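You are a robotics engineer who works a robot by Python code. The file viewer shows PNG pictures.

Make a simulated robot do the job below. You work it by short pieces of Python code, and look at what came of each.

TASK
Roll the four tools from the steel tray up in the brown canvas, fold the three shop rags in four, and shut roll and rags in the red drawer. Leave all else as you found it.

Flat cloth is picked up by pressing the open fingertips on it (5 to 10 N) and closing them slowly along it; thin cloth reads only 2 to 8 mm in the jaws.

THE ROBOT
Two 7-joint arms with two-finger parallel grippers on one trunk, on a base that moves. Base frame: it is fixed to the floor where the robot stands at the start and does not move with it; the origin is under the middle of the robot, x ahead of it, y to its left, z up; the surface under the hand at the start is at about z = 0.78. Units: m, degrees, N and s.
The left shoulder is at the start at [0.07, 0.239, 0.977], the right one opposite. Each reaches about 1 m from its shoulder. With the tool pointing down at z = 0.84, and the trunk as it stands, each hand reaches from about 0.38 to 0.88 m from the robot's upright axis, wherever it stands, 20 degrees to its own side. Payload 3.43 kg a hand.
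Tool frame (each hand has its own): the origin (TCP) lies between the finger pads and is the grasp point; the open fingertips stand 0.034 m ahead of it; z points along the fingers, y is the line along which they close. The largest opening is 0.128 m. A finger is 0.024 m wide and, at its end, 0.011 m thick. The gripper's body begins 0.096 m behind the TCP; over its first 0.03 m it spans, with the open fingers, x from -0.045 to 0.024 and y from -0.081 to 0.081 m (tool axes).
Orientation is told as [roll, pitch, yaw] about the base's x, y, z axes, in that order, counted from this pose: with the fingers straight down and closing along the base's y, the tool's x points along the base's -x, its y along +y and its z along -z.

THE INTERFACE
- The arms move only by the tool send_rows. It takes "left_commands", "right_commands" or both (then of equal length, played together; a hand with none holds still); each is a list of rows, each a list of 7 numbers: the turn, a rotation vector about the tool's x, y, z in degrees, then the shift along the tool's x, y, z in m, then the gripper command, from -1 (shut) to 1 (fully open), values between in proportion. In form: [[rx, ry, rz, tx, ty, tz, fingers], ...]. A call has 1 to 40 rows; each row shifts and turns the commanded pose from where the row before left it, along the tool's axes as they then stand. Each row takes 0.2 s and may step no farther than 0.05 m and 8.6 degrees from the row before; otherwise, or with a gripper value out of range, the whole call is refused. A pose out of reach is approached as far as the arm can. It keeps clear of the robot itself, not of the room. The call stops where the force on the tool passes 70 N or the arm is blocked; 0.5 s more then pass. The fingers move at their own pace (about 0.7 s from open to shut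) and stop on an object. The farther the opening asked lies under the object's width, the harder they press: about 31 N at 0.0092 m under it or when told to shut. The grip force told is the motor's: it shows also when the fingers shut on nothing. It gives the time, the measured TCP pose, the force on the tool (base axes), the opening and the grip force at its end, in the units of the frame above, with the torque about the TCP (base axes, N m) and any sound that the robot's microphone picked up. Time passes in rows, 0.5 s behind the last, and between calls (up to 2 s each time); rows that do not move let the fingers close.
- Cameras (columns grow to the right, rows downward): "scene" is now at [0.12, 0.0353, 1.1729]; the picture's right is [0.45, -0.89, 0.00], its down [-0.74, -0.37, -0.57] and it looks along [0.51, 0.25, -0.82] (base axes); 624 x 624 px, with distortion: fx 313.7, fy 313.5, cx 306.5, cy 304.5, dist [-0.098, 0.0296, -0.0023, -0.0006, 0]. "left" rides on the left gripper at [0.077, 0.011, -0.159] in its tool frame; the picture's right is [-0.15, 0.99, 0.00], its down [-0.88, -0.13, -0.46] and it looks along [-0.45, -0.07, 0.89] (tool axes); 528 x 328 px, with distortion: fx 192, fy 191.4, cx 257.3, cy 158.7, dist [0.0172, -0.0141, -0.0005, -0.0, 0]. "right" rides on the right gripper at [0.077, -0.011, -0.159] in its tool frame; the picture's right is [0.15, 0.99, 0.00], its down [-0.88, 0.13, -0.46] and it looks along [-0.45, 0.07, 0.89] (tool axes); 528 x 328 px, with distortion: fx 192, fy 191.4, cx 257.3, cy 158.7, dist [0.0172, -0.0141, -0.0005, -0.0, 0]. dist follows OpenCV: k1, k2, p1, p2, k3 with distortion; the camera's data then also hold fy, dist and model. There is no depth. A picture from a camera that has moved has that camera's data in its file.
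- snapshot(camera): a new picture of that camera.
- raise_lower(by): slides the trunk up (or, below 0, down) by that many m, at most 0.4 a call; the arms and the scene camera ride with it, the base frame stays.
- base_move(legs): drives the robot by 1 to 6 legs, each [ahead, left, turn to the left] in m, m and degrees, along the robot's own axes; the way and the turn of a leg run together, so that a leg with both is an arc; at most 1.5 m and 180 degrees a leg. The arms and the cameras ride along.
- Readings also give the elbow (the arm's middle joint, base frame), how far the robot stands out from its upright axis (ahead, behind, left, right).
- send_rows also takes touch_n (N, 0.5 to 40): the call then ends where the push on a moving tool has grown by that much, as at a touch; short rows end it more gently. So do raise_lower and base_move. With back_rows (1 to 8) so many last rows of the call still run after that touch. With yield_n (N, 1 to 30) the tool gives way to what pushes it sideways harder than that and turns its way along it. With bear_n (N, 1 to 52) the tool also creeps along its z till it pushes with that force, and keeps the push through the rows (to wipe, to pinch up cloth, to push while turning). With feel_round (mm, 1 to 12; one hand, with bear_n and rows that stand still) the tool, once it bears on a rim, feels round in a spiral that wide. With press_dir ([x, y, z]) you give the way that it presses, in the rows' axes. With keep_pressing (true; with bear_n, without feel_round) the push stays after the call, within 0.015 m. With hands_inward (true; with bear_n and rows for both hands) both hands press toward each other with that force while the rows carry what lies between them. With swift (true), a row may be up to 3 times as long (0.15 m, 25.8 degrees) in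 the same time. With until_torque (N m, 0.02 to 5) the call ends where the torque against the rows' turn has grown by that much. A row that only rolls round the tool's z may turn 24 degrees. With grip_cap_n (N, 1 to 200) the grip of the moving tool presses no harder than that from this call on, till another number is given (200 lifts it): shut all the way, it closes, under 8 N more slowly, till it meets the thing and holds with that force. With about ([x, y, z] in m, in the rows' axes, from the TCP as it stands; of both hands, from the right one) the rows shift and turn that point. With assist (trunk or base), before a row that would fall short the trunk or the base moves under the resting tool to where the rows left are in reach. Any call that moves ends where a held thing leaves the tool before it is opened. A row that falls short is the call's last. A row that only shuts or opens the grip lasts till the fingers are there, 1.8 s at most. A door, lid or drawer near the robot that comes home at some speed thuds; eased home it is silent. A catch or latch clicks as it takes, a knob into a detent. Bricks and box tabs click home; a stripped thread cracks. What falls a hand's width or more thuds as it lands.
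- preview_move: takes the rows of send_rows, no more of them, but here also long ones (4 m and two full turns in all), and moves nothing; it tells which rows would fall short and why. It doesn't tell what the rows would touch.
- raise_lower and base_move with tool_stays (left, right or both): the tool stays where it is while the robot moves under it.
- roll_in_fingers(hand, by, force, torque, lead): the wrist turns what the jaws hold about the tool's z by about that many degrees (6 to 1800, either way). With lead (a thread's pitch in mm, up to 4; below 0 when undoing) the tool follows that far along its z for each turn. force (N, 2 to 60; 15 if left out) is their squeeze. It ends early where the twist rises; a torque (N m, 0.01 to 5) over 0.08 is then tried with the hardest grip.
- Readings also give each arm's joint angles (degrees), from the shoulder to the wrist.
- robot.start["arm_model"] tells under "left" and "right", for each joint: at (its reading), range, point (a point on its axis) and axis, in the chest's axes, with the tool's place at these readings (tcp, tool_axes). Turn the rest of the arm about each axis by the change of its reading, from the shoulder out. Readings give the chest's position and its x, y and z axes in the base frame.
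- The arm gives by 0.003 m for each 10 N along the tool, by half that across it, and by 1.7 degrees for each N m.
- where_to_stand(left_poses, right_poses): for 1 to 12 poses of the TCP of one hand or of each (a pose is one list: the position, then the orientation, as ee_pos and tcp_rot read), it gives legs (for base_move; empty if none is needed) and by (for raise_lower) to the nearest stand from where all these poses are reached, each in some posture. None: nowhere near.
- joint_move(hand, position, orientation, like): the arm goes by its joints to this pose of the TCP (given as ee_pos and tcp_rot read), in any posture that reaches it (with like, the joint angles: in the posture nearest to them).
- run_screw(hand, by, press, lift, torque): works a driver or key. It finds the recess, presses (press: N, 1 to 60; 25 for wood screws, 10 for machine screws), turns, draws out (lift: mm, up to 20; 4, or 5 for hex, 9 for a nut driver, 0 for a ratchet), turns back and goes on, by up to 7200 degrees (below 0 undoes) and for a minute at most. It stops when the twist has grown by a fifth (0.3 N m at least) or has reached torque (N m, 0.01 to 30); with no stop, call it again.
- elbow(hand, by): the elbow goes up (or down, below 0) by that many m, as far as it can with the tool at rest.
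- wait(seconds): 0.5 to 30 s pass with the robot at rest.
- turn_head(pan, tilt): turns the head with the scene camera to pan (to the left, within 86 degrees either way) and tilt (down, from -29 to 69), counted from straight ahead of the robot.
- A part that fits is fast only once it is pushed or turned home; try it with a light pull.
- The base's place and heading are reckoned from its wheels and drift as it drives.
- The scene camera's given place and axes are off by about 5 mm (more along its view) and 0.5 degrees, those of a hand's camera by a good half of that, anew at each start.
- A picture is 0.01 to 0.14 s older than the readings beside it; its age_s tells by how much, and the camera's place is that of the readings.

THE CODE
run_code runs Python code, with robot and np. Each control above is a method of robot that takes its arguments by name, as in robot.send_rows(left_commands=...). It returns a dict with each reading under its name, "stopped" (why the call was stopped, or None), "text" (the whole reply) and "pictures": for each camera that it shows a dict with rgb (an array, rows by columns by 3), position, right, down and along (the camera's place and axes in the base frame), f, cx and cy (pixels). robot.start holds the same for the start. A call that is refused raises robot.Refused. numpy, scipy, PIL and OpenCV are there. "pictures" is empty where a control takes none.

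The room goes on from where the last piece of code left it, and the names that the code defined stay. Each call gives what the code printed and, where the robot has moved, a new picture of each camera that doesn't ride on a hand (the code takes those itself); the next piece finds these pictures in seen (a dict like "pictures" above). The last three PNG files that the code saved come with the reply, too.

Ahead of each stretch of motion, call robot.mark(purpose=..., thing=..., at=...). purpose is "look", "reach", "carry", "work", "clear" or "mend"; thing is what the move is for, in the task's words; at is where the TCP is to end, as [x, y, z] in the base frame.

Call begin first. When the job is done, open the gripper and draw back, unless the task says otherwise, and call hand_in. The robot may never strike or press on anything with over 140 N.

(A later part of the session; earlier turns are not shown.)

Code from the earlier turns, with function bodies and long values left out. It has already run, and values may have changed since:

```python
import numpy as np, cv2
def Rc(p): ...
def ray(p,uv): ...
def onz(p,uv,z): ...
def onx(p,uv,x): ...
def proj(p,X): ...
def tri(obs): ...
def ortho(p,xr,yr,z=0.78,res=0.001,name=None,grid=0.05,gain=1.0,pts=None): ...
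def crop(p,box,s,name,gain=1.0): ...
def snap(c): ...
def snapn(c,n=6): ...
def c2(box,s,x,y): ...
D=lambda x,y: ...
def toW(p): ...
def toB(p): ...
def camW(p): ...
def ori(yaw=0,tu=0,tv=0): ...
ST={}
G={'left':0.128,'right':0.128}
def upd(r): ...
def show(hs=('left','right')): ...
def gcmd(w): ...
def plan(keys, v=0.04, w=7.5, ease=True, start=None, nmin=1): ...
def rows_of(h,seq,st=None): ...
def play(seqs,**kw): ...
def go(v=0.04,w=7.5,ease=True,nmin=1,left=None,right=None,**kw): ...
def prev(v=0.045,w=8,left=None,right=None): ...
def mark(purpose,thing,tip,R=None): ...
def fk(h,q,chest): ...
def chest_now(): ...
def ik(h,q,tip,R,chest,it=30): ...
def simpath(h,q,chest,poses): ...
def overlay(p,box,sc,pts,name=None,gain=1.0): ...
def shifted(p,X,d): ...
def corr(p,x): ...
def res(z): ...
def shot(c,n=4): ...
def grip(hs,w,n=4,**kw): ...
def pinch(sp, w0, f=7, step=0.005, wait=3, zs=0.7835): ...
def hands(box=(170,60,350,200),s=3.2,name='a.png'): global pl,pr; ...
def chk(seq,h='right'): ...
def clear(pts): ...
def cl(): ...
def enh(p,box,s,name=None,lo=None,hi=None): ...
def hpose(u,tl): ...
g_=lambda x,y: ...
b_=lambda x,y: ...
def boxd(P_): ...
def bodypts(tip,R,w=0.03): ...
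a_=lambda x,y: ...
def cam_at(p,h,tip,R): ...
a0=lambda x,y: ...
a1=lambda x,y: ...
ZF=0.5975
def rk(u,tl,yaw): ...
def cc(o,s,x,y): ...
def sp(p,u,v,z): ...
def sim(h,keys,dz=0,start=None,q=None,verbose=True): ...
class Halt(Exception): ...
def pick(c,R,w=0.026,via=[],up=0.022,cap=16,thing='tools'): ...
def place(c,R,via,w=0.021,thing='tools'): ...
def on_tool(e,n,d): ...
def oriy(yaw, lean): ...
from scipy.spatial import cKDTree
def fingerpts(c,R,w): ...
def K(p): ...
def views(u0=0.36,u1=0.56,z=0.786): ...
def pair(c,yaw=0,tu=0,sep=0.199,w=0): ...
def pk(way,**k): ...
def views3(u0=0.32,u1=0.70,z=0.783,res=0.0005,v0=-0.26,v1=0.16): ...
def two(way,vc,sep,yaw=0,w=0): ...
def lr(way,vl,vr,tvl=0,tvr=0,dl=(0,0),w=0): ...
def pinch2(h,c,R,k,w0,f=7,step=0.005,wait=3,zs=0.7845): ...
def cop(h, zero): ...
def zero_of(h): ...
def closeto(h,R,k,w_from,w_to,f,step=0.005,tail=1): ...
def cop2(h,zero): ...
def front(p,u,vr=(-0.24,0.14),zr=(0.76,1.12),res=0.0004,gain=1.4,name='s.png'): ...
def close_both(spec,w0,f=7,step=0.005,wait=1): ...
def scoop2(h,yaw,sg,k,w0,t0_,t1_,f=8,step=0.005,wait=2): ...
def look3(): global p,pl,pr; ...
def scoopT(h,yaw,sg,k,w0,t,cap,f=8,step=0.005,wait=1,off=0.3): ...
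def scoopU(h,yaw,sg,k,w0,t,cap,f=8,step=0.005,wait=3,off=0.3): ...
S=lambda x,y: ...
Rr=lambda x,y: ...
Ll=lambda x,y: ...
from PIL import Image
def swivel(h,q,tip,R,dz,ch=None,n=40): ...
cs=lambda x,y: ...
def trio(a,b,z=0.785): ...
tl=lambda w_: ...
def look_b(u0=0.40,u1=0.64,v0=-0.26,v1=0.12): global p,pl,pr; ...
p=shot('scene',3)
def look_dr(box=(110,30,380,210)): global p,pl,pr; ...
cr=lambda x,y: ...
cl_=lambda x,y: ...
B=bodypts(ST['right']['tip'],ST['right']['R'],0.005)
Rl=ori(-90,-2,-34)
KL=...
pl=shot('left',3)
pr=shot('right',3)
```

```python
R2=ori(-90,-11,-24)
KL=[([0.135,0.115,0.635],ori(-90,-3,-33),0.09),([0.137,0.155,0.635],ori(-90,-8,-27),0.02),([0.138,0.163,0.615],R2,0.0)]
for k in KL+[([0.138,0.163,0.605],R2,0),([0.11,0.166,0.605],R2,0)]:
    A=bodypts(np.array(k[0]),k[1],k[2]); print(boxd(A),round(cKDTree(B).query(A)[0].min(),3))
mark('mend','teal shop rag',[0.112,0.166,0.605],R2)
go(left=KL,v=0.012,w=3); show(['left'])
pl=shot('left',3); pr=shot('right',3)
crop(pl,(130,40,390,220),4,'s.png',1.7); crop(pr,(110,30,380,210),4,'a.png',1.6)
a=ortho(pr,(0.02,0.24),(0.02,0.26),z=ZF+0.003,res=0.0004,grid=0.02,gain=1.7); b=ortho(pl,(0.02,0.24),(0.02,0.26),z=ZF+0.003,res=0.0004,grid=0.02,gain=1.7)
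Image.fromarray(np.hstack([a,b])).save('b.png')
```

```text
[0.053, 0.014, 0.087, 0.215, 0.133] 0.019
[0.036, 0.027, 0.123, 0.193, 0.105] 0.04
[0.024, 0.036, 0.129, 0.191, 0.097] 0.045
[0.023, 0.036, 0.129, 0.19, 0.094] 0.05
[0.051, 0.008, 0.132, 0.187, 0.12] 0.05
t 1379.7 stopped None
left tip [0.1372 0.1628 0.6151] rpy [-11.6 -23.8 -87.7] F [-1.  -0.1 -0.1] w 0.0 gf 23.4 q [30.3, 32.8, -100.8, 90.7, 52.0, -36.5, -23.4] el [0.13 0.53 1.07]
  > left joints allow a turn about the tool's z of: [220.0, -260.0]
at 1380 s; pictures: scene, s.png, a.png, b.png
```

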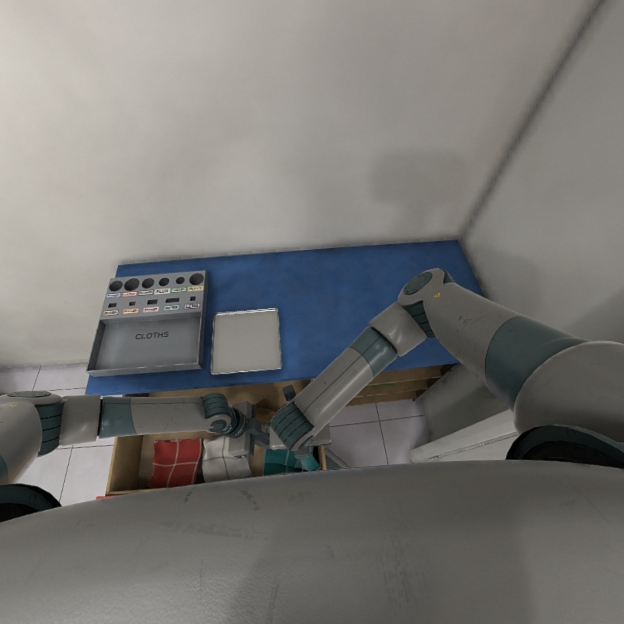

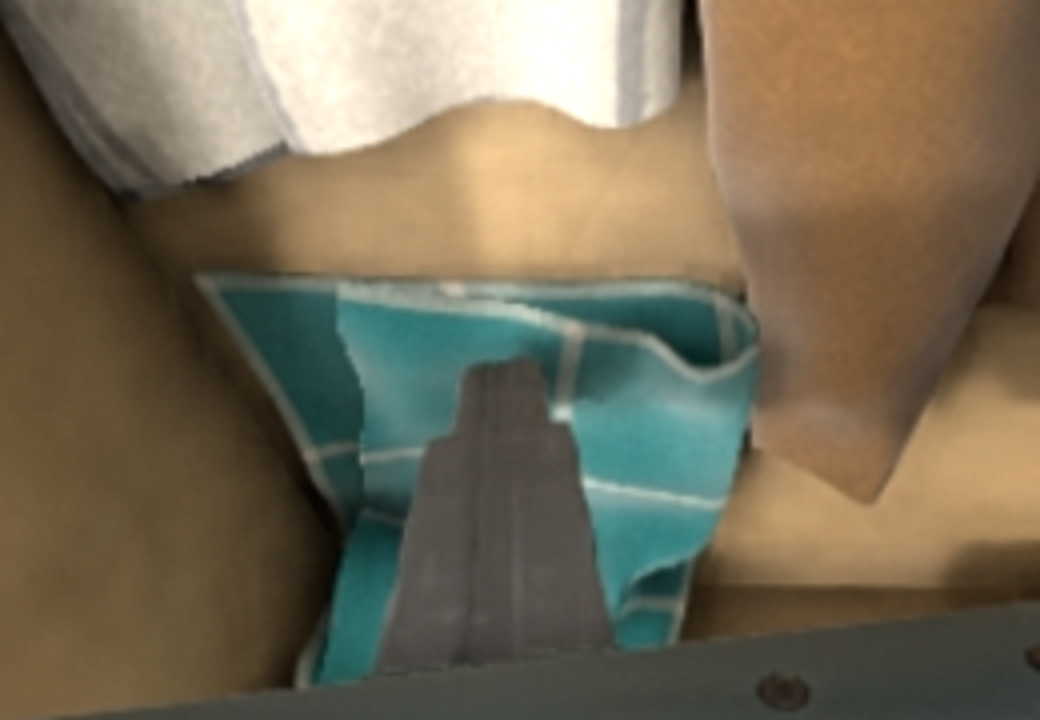

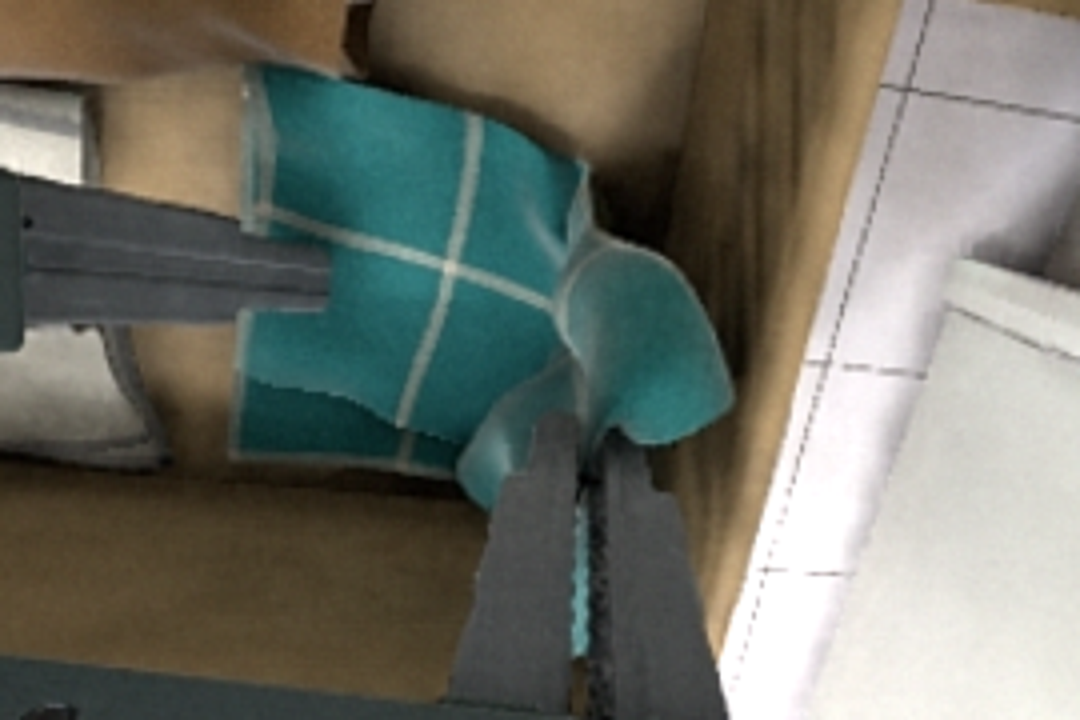

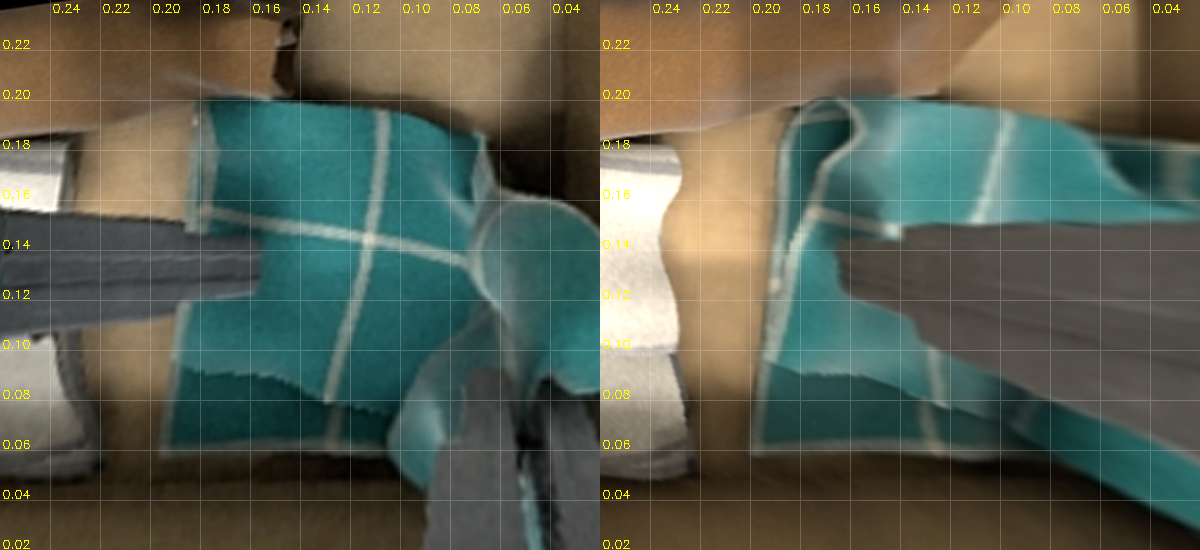

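```python
T=np.array([0.138,0.162,0.6075])
go(left=[(T,R2,0.0)],v=0.006)
play({'left':[(T,R2,0.0)]*5},bear_n=3); show(['left'])
t0=ST['left']['tip'].copy()
seq=[(t0+np.array([-0.026,0.002,0])*a,R2,0.0) for a in (0.1,0.25,0.42,0.6,0.78,0.92,1.0,1.0)]
play({'left':seq},bear_n=3); show(['left'])
pl=shot('left',3); pr=shot('right',3)
crop(pl,(130,40,390,220),4,'s.png',1.7)
a=ortho(pr,(0.02,0.24),(0.02,0.26),z=ZF+0.003,res=0.0004,grid=0.02,gain=1.7); b=ortho(pl,(0.02,0.24),(0.02,0.26),z=ZF+0.003,res=0.0004,grid=0.02,gain=1.7)
Image.fromarray(np.hstack([a,b])).save('b.png')
```

```text
t 1382.0 stopped None
left tip [0.138  0.1606 0.6045] rpy [-11.6 -23.8 -87.2] F [-0.5  1.   3.6] w 0.0 gf 23.6 q [29.8, 31.7, -100.8, 88.3, 52.7, -35.3, -24.3] el [0.13 0.53 1.06]
  > left joints allow a turn about the tool's z of: [220.0, -260.0]
t 1383.7 stopped None
left tip [0.113  0.1629 0.6047] rpy [-11.6 -23.8 -87.7] F [ 0.2 -0.7  1.7] w 0.0 gf 22.7 q [27.5, 32.8, -100.4, 90.5, 48.4, -35.8, -22.0] el [0.12 0.53 1.06]
  > left joints allow a turn about the tool's z of: [220.0, -270.0]
at 1384 s; pictures: scene, s.png, b.png
```

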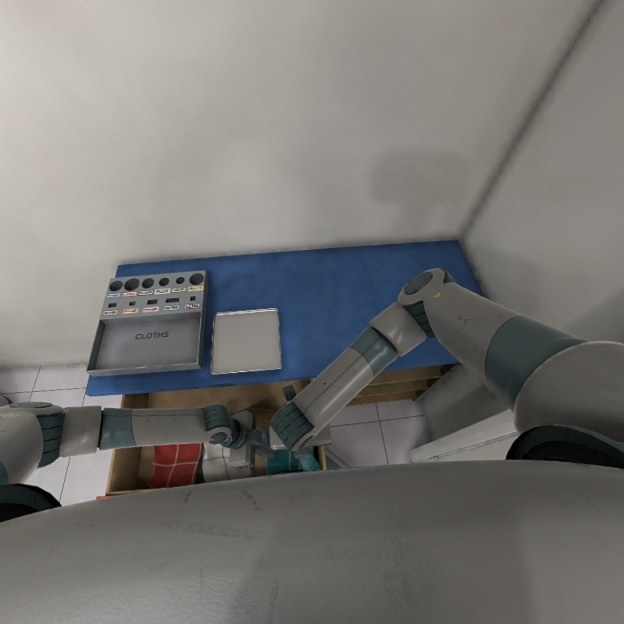

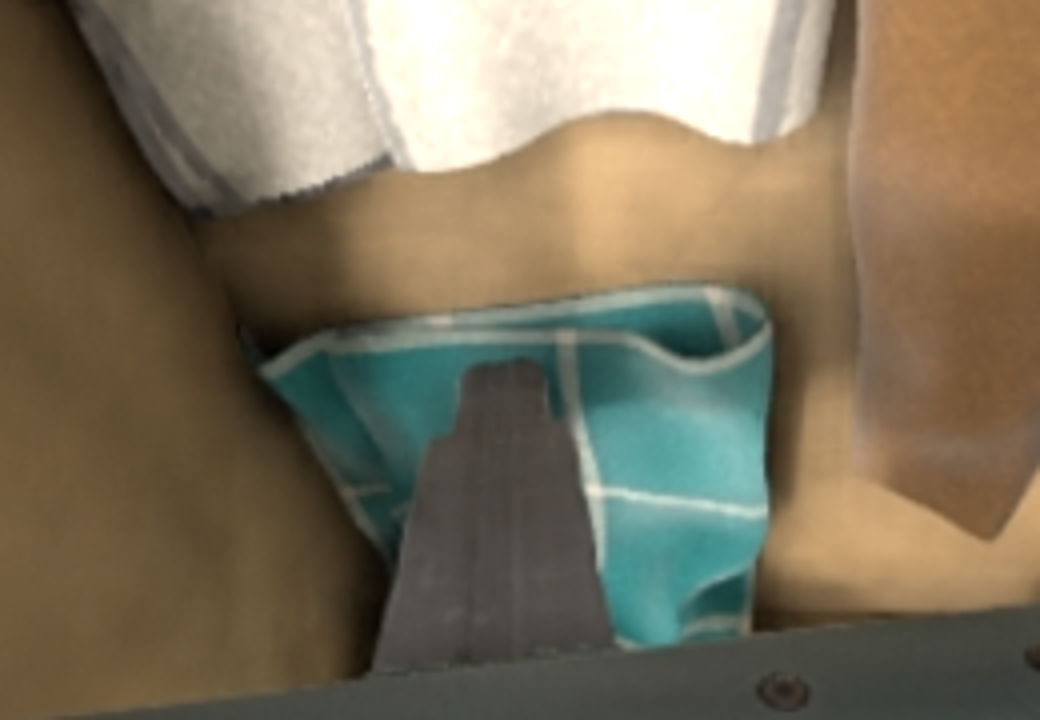

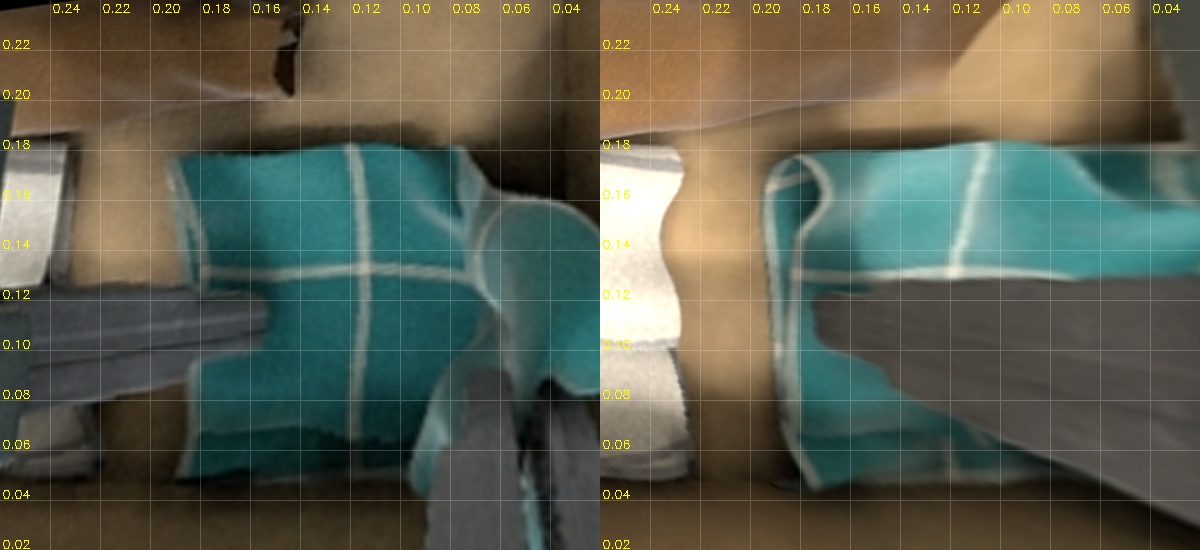

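```python
t0=ST['left']['tip'].copy()
seq=[(t0+np.array([0.011,0.014,0])*a,R2,0.0) for a in (0.15,0.4,0.7,0.92,1.0,1.0)]
play({'left':seq},bear_n=3); show(['left'])
t1=ST['left']['tip'].copy()
KL=[(t1+np.array([0.002,0.006,0.02]),R2,0.0),([0.145,0.24,0.72],ori(-90,-4,-24),0.01),([0.14,0.36,0.80],ori(-90,0,-24),0.025)]
for k in KL: print(boxd(bodypts(np.array(k[0]),k[1],k[2])))
mark('clear','teal shop rag',KL[-1][0],KL[-1][1])
go(left=KL,v=0.03); show(['left'])
def look_dr(box=(110,30,380,210)):
    global p,pr,pl
    p=shot('scene',3); pr=shot('right',3); pl=shot('left',3)
    crop(pr,box,4,'a.png',1.6)
    a=ortho(pr,(0.02,0.24),(0.02,0.26),z=ZF+0.003,res=0.0004,grid=0.02,gain=1.7); b=ortho(p,(0.02,0.24),(0.02,0.26),z=ZF+0.003,res=0.0004,grid=0.02,gain=1.9)
    Image.fromarray(np.hstack([a,b])).save('b.png'); crop(pl,(160,80,360,220),5,'s.png',1.7)
look_dr()
```

```text
t 1385.2 stopped None
left tip [0.1215 0.1725 0.6044] rpy [-11.9 -24.5 -87.5] F [-2.4 -2.6  9.8] w 0.0 gf 23.0 q [28.8, 33.5, -101.3, 89.5, 52.4, -33.9, -25.3] el [0.12 0.54 1.06]
  > left joints allow a turn about the tool's z of: [220.0, -270.0]
[0.04, 0.021, 0.145, 0.178, 0.101]
[0.061, 0.076, 0.207, 0.159, 0.088]
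[0.116, 0.093, 0.34, 0.171, 0.133]
t 1387.9 stopped None
left tip [0.1401 0.3609 0.7983] rpy [  0.  -23.5 -89.8] F [-0.2 -0.5 -0.7] w 0.0247 gf 0.1 q [33.8, 70.5, -96.6, 125.2, 44.0, -36.0, -24.3] el [0.04 0.72 1.25]
  > left joints allow a turn about the tool's z of: [180.0, -270.0]
at 1388 s; pictures: scene, a.png, b.png, s.png
```

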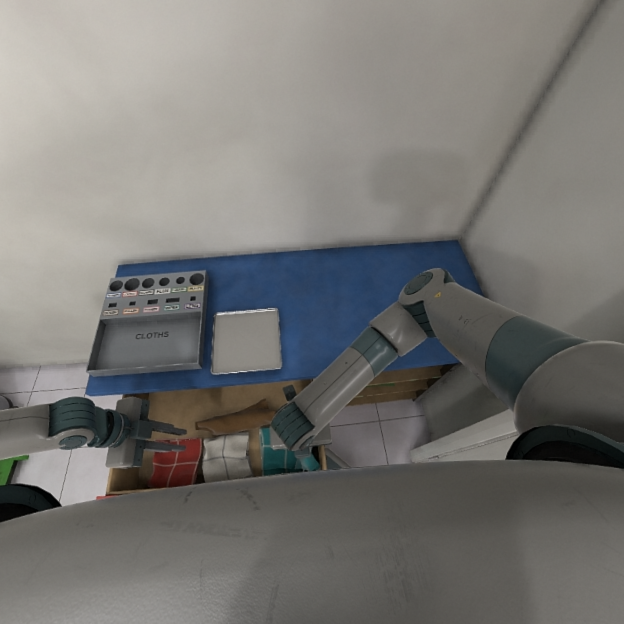

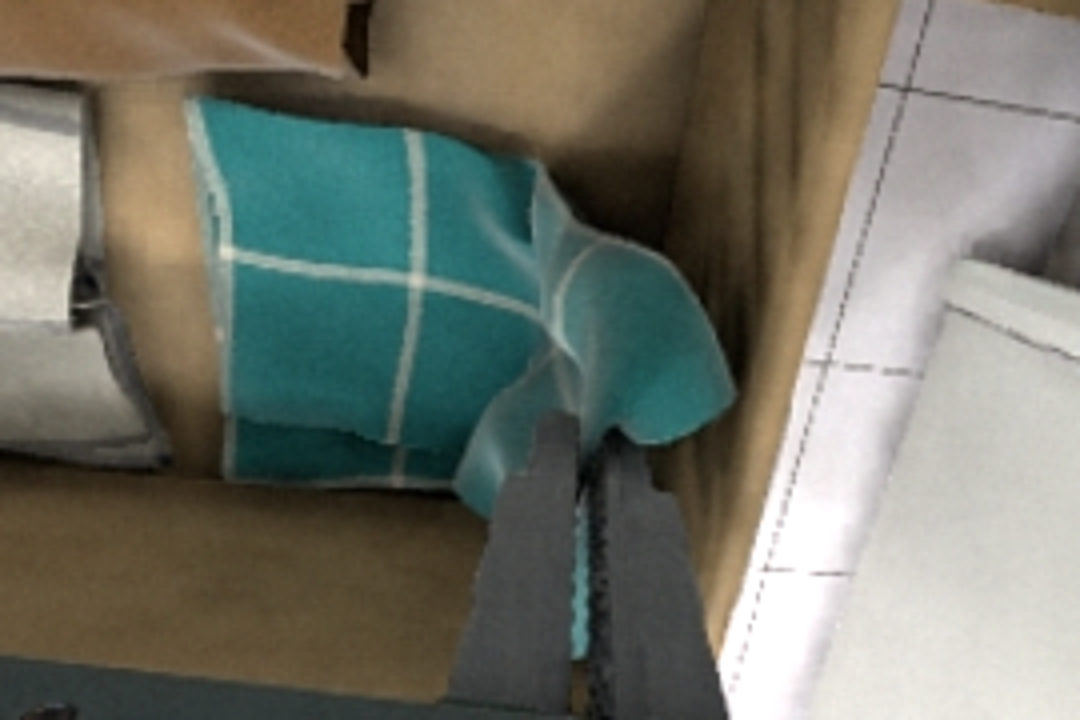

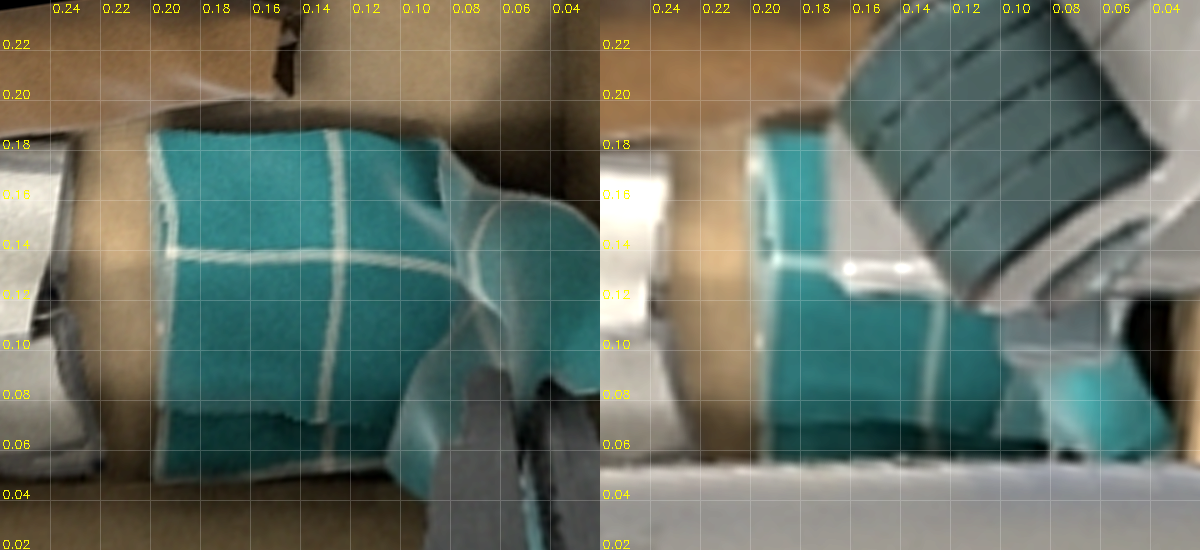

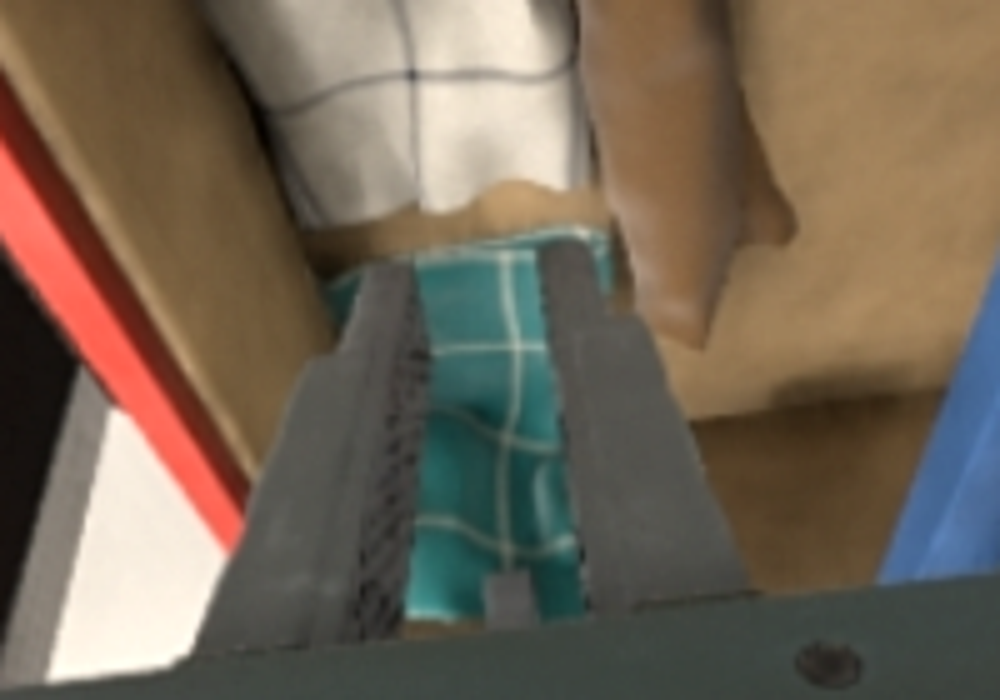

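```python
show(['left','right'])
look_dr((130,60,400,328))
```

```text
t 1387.9 stopped None
left tip [0.1401 0.3609 0.7983] rpy [  0.  -23.5 -89.8] F [-0.2 -0.5 -0.7] w 0.0247 gf 0.1 q [33.8, 70.5, -96.6, 125.2, 44.0, -36.0, -24.3] el [0.04 0.72 1.25]
right tip [0.1194 0.066  0.7096] rpy [  5.   -0.2 179.8] F [ 0.8 -0.2  0.6] w 0.0046 gf 4.4 q [51.7, 7.4, -128.0, 108.3, 40.0, -75.1, -56.2] el [ 0.28 -0.18  1.11]
  > left joints allow a turn about the tool's z of: [180.0, -270.0]
at 1388 s; pictures: a.png, b.png, s.png
```

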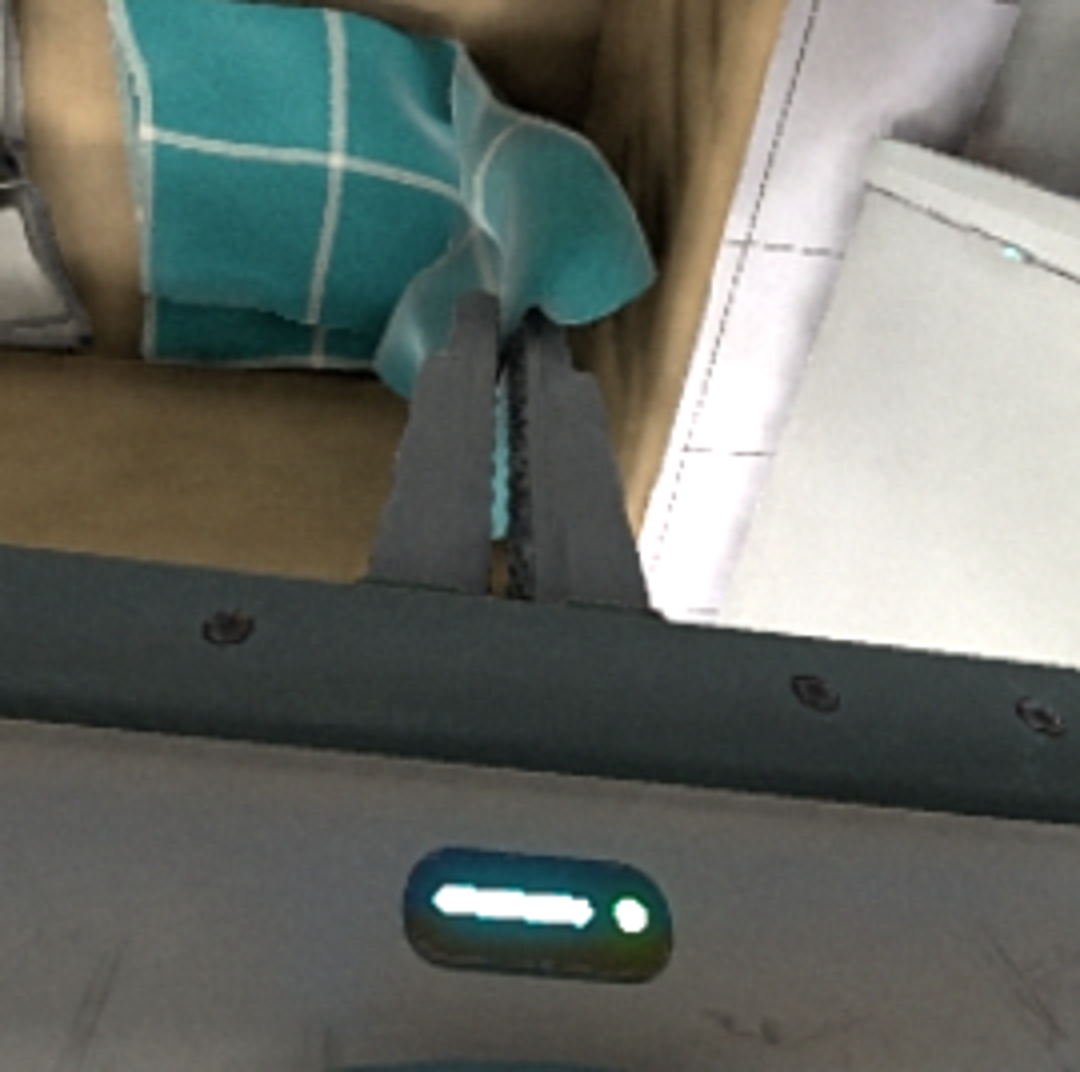

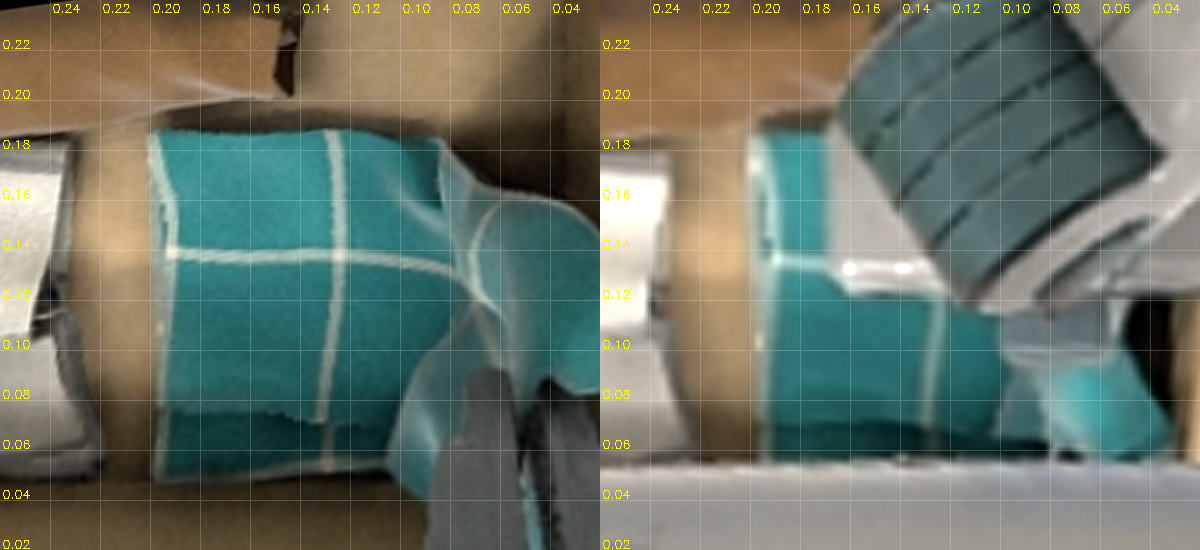

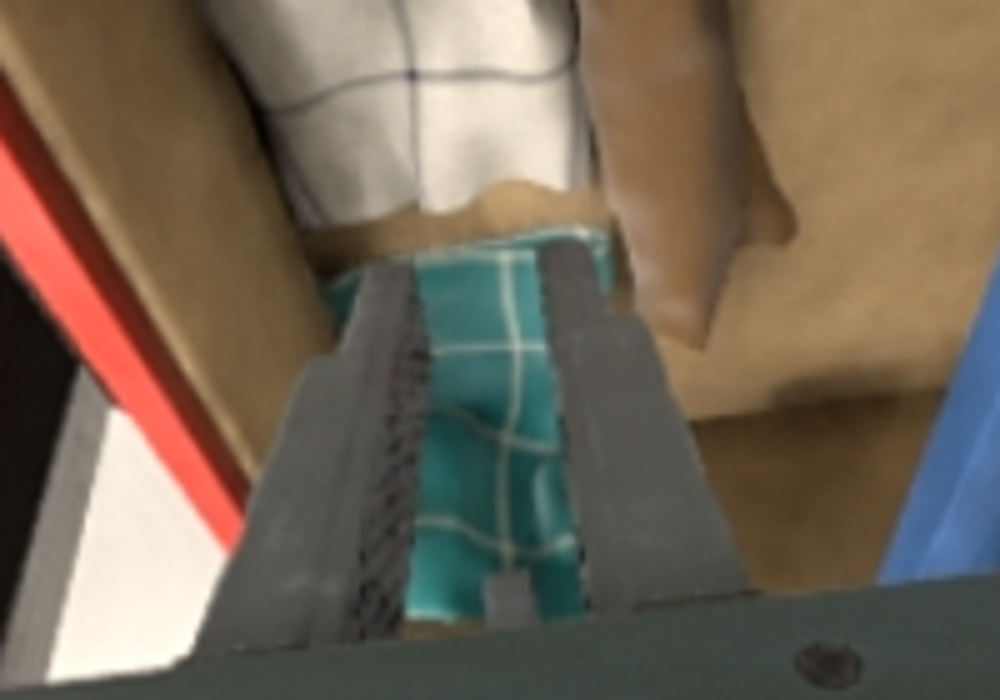

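```python
keys=[((0.121,0.078,ZF+0.111),ori(180,0,-5),0),((0.122,0.103,ZF+0.087),ori(180,0,-5),0),((0.122,0.131,ZF+0.053),ori(180,0,-5),0),((0.122,0.143,ZF+0.031),ori(180,0,-5),0)]
for k in keys:
    P_=bodypts(np.array(k[0]),k[1],0.005)
    PL=bodypts(ST['left']['tip'],ST['left']['R'],0.025)
    print(k[0],boxd(P_),cKDTree(PL).query(P_)[0].min().round(3))
print(G)
sim('right',keys); prev(right=keys)
```

```text
(0.121, 0.078, 0.7085) [0.11, 0.063, 0.023, 0.384, 0.227] 0.193
(0.122, 0.103, 0.6845) [0.089, 0.059, 0.048, 0.354, 0.2] 0.166
(0.122, 0.131, 0.6505000000000001) [0.062, 0.035, 0.049, 0.322, 0.172] 0.136
(0.122, 0.143, 0.6285000000000001) [0.05, 0.031, 0.043, 0.308, 0.161] 0.126
{'left': 0.025, 'right': 0.0}
right [0.121 0.078 0.708] clear 0.195 err 0.000 [  48.    8. -123.  106.   39.  -78.  -61.] [ 0.26 -0.18  1.1 ]
right [0.122 0.103 0.684] clear 0.203 err 0.000 [  46.    5. -123.  100.   40.  -76.  -63.] [ 0.25 -0.16  1.08]
right [0.122 0.131 0.651] clear 0.214 err 0.000 [  43.    1. -123.   90.   40.  -73.  -65.] [ 0.23 -0.13  1.07]
right [0.122 0.143 0.629] clear 0.214 err 0.000 [  41.   -1. -123.   84.   40.  -70.  -67.] [ 0.22 -0.11  1.06]
3 rows: every row is in reach
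at 1388 s; pictures: scene
```

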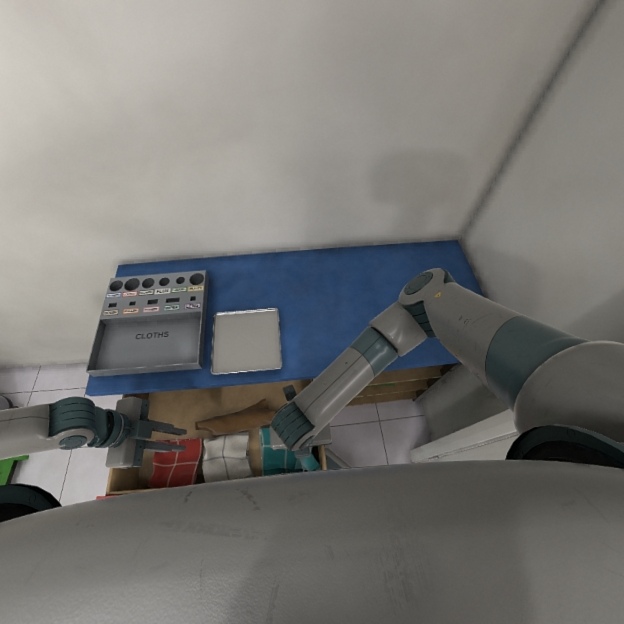

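```python
mark('work','teal shop rag',keys[-1][0],keys[-1][1])
r=go(right=keys,v=0.014,touch_n=None) if False else go(right=keys,v=0.014)
show(['right']); look_dr((130,60,400,300))
```

```text
t 1390.3 stopped None
right tip [0.1218 0.1435 0.6289] rpy [   5.1    0.  -179.9] F [1.1 0.1 0.6] w 0.0046 gf 4.5 q [43.7, -3.0, -127.3, 85.1, 42.1, -67.8, -63.7] el [ 0.23 -0.1   1.07]
  > right joints allow a turn about the tool's z of: [280.0, -120.0]
at 1391 s; pictures: scene, a.png, b.png, s.png
```

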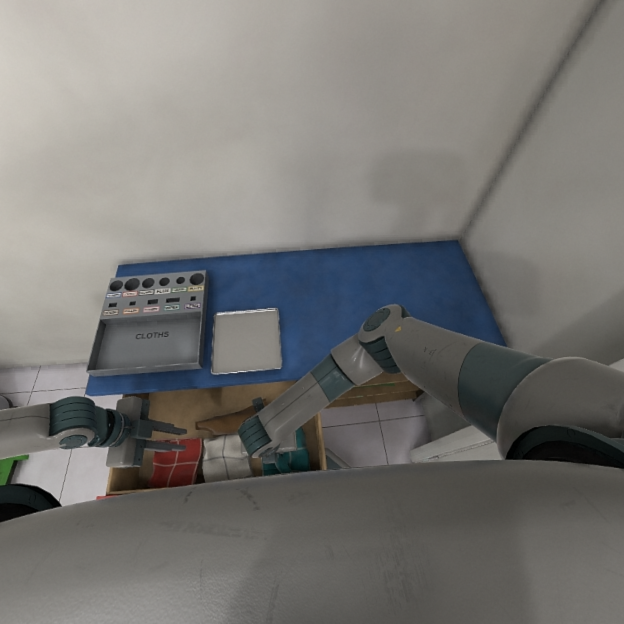

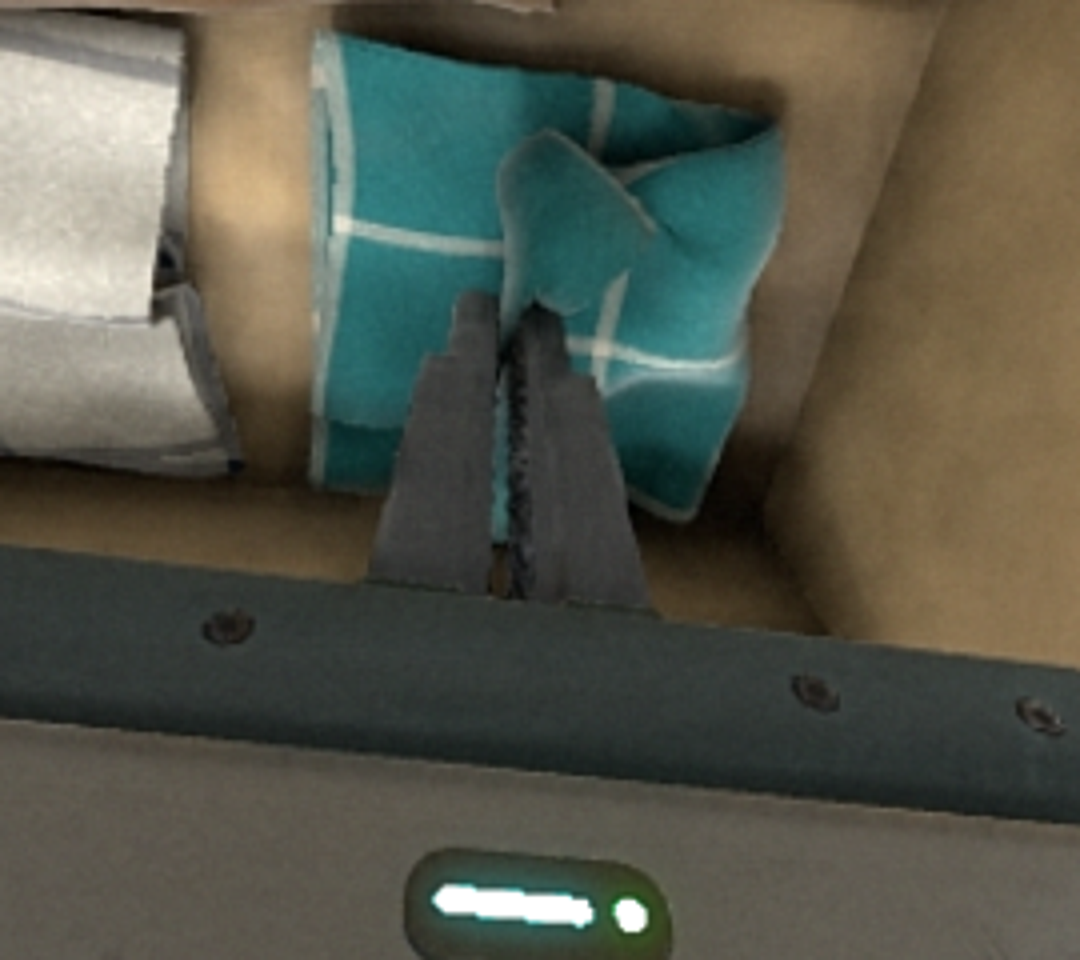

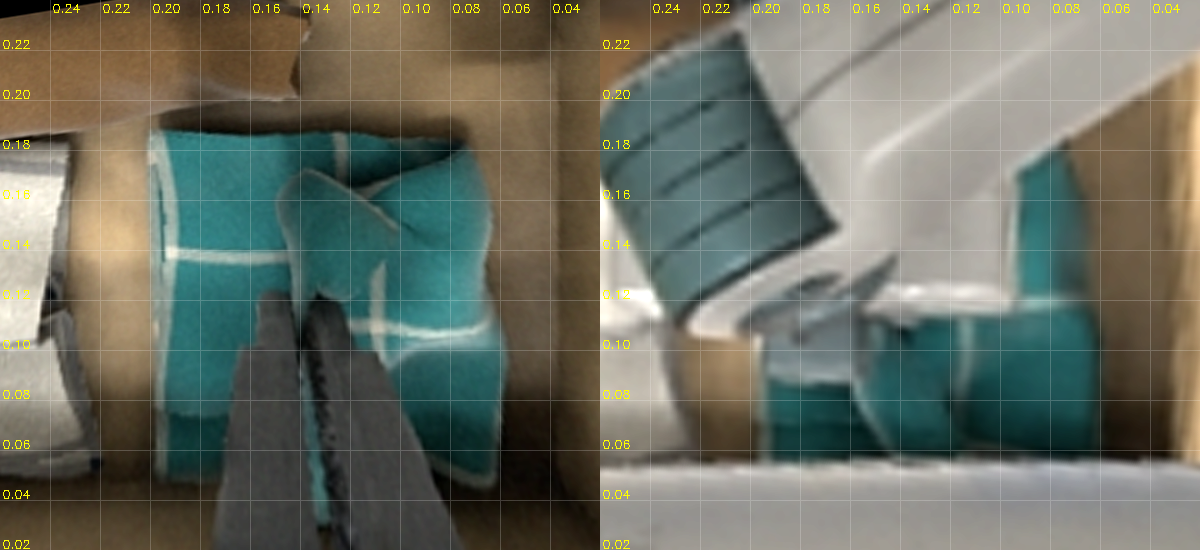

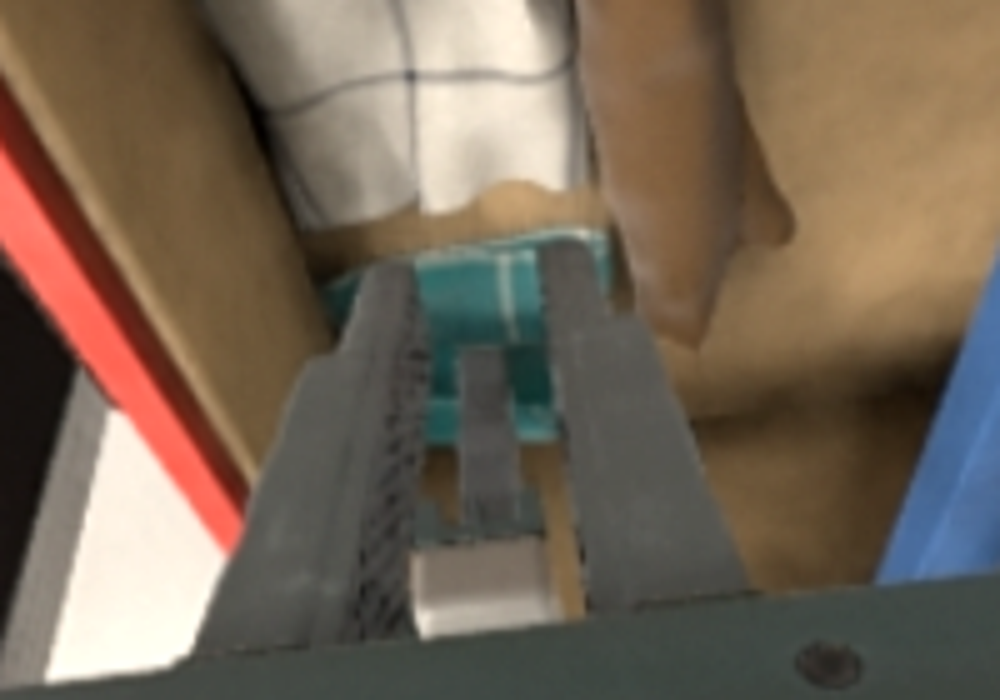

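```python
keys=[((0.123,0.155,ZF+0.019),ori(180,0,-5),0)]
print(boxd(bodypts(np.array(keys[0][0]),keys[0][1],0.005)))
mark('work','teal shop rag',keys[-1][0],keys[-1][1])
r=go(right=keys,v=0.008)
show(['right']); look_dr((130,60,400,300))
```

```text
[0.046, 0.032, 0.05, 0.295, 0.149]
t 1391.8 stopped None
right tip [0.1227 0.1545 0.616 ] rpy [   5.     0.  -179.9] F [ 0.5 -0.   0.6] w 0.0046 gf 4.7 q [40.6, -3.3, -124.3, 80.8, 41.0, -68.0, -67.6] el [ 0.22 -0.1   1.06]
  > right joints allow a turn about the tool's z of: [260.0, -120.0]
at 1392 s; pictures: scene, a.png, b.png, s.png
```

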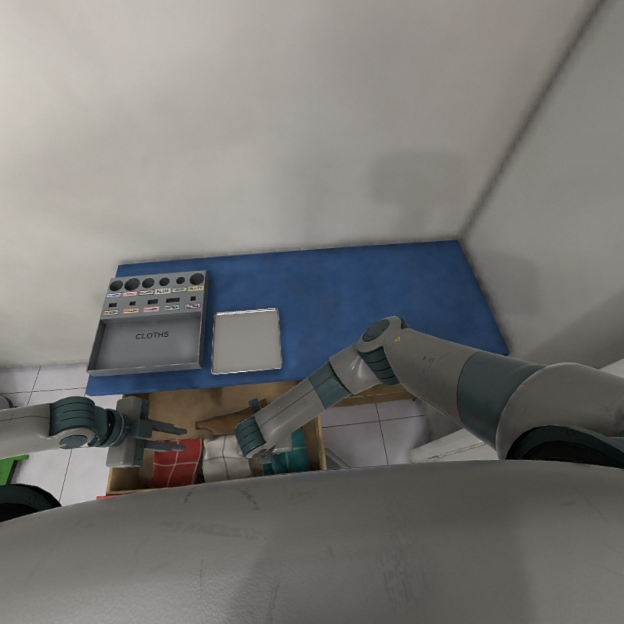

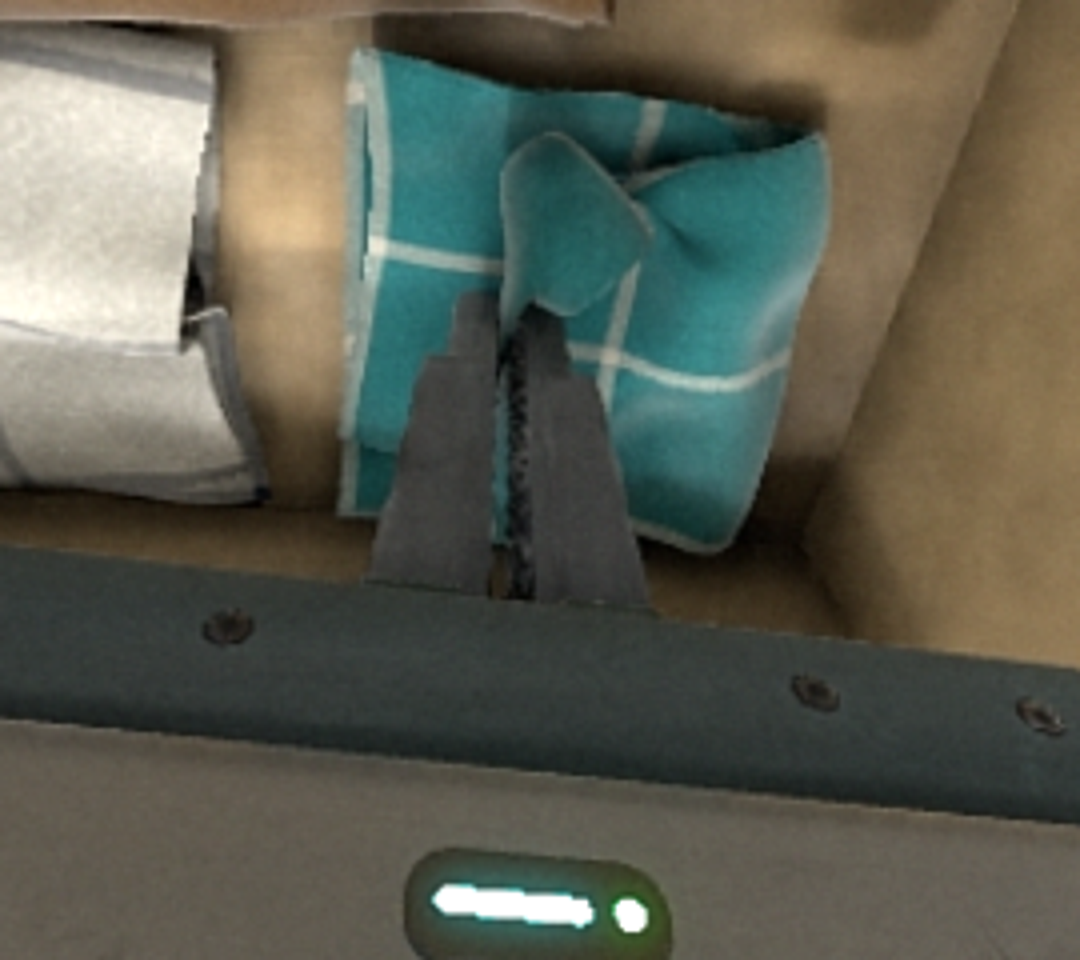

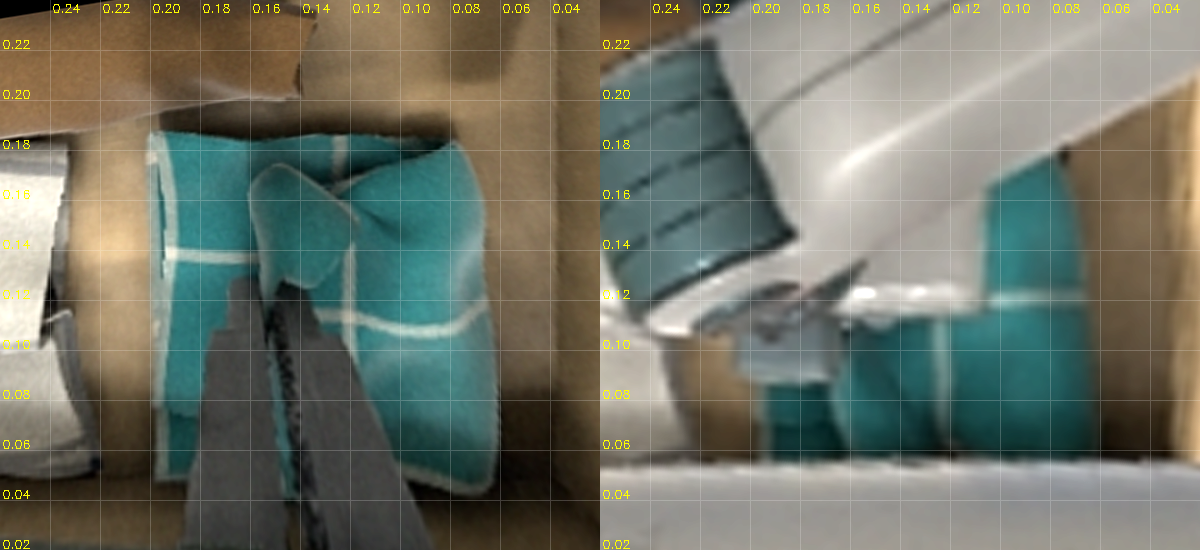

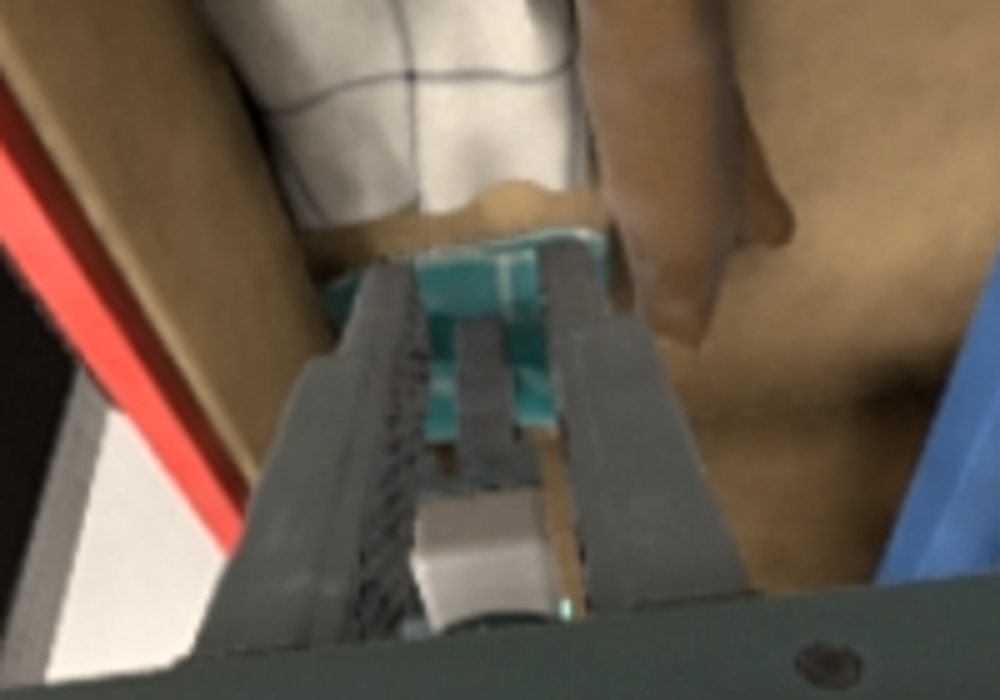

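```python
R=ori(180,0,-5)
keys=[((0.123,0.180,ZF+0.019),R,0.052)]
print(boxd(bodypts(np.array(keys[0][0]),keys[0][1],0.05)))
mark('clear','teal shop rag',keys[-1][0],keys[-1][1])
r=go(right=keys,v=0.006,nmin=5)
show(['right']); look_dr((130,60,400,300))
```

```text
[0.046, 0.032, 0.075, 0.27, 0.13]
t 1393.4 stopped None
right tip [0.1235 0.1808 0.617 ] rpy [   4.8   -0.2 -179.9] F [ 1.1 -0.   0.1] w 0.0517 gf 0.1 q [39.9, -6.2, -123.4, 77.4, 42.4, -68.0, -69.1] el [ 0.21 -0.08  1.06]
  > right joints allow a turn about the tool's z of: [240.0, -120.0]
at 1393 s; pictures: scene, a.png, b.png, s.png
```

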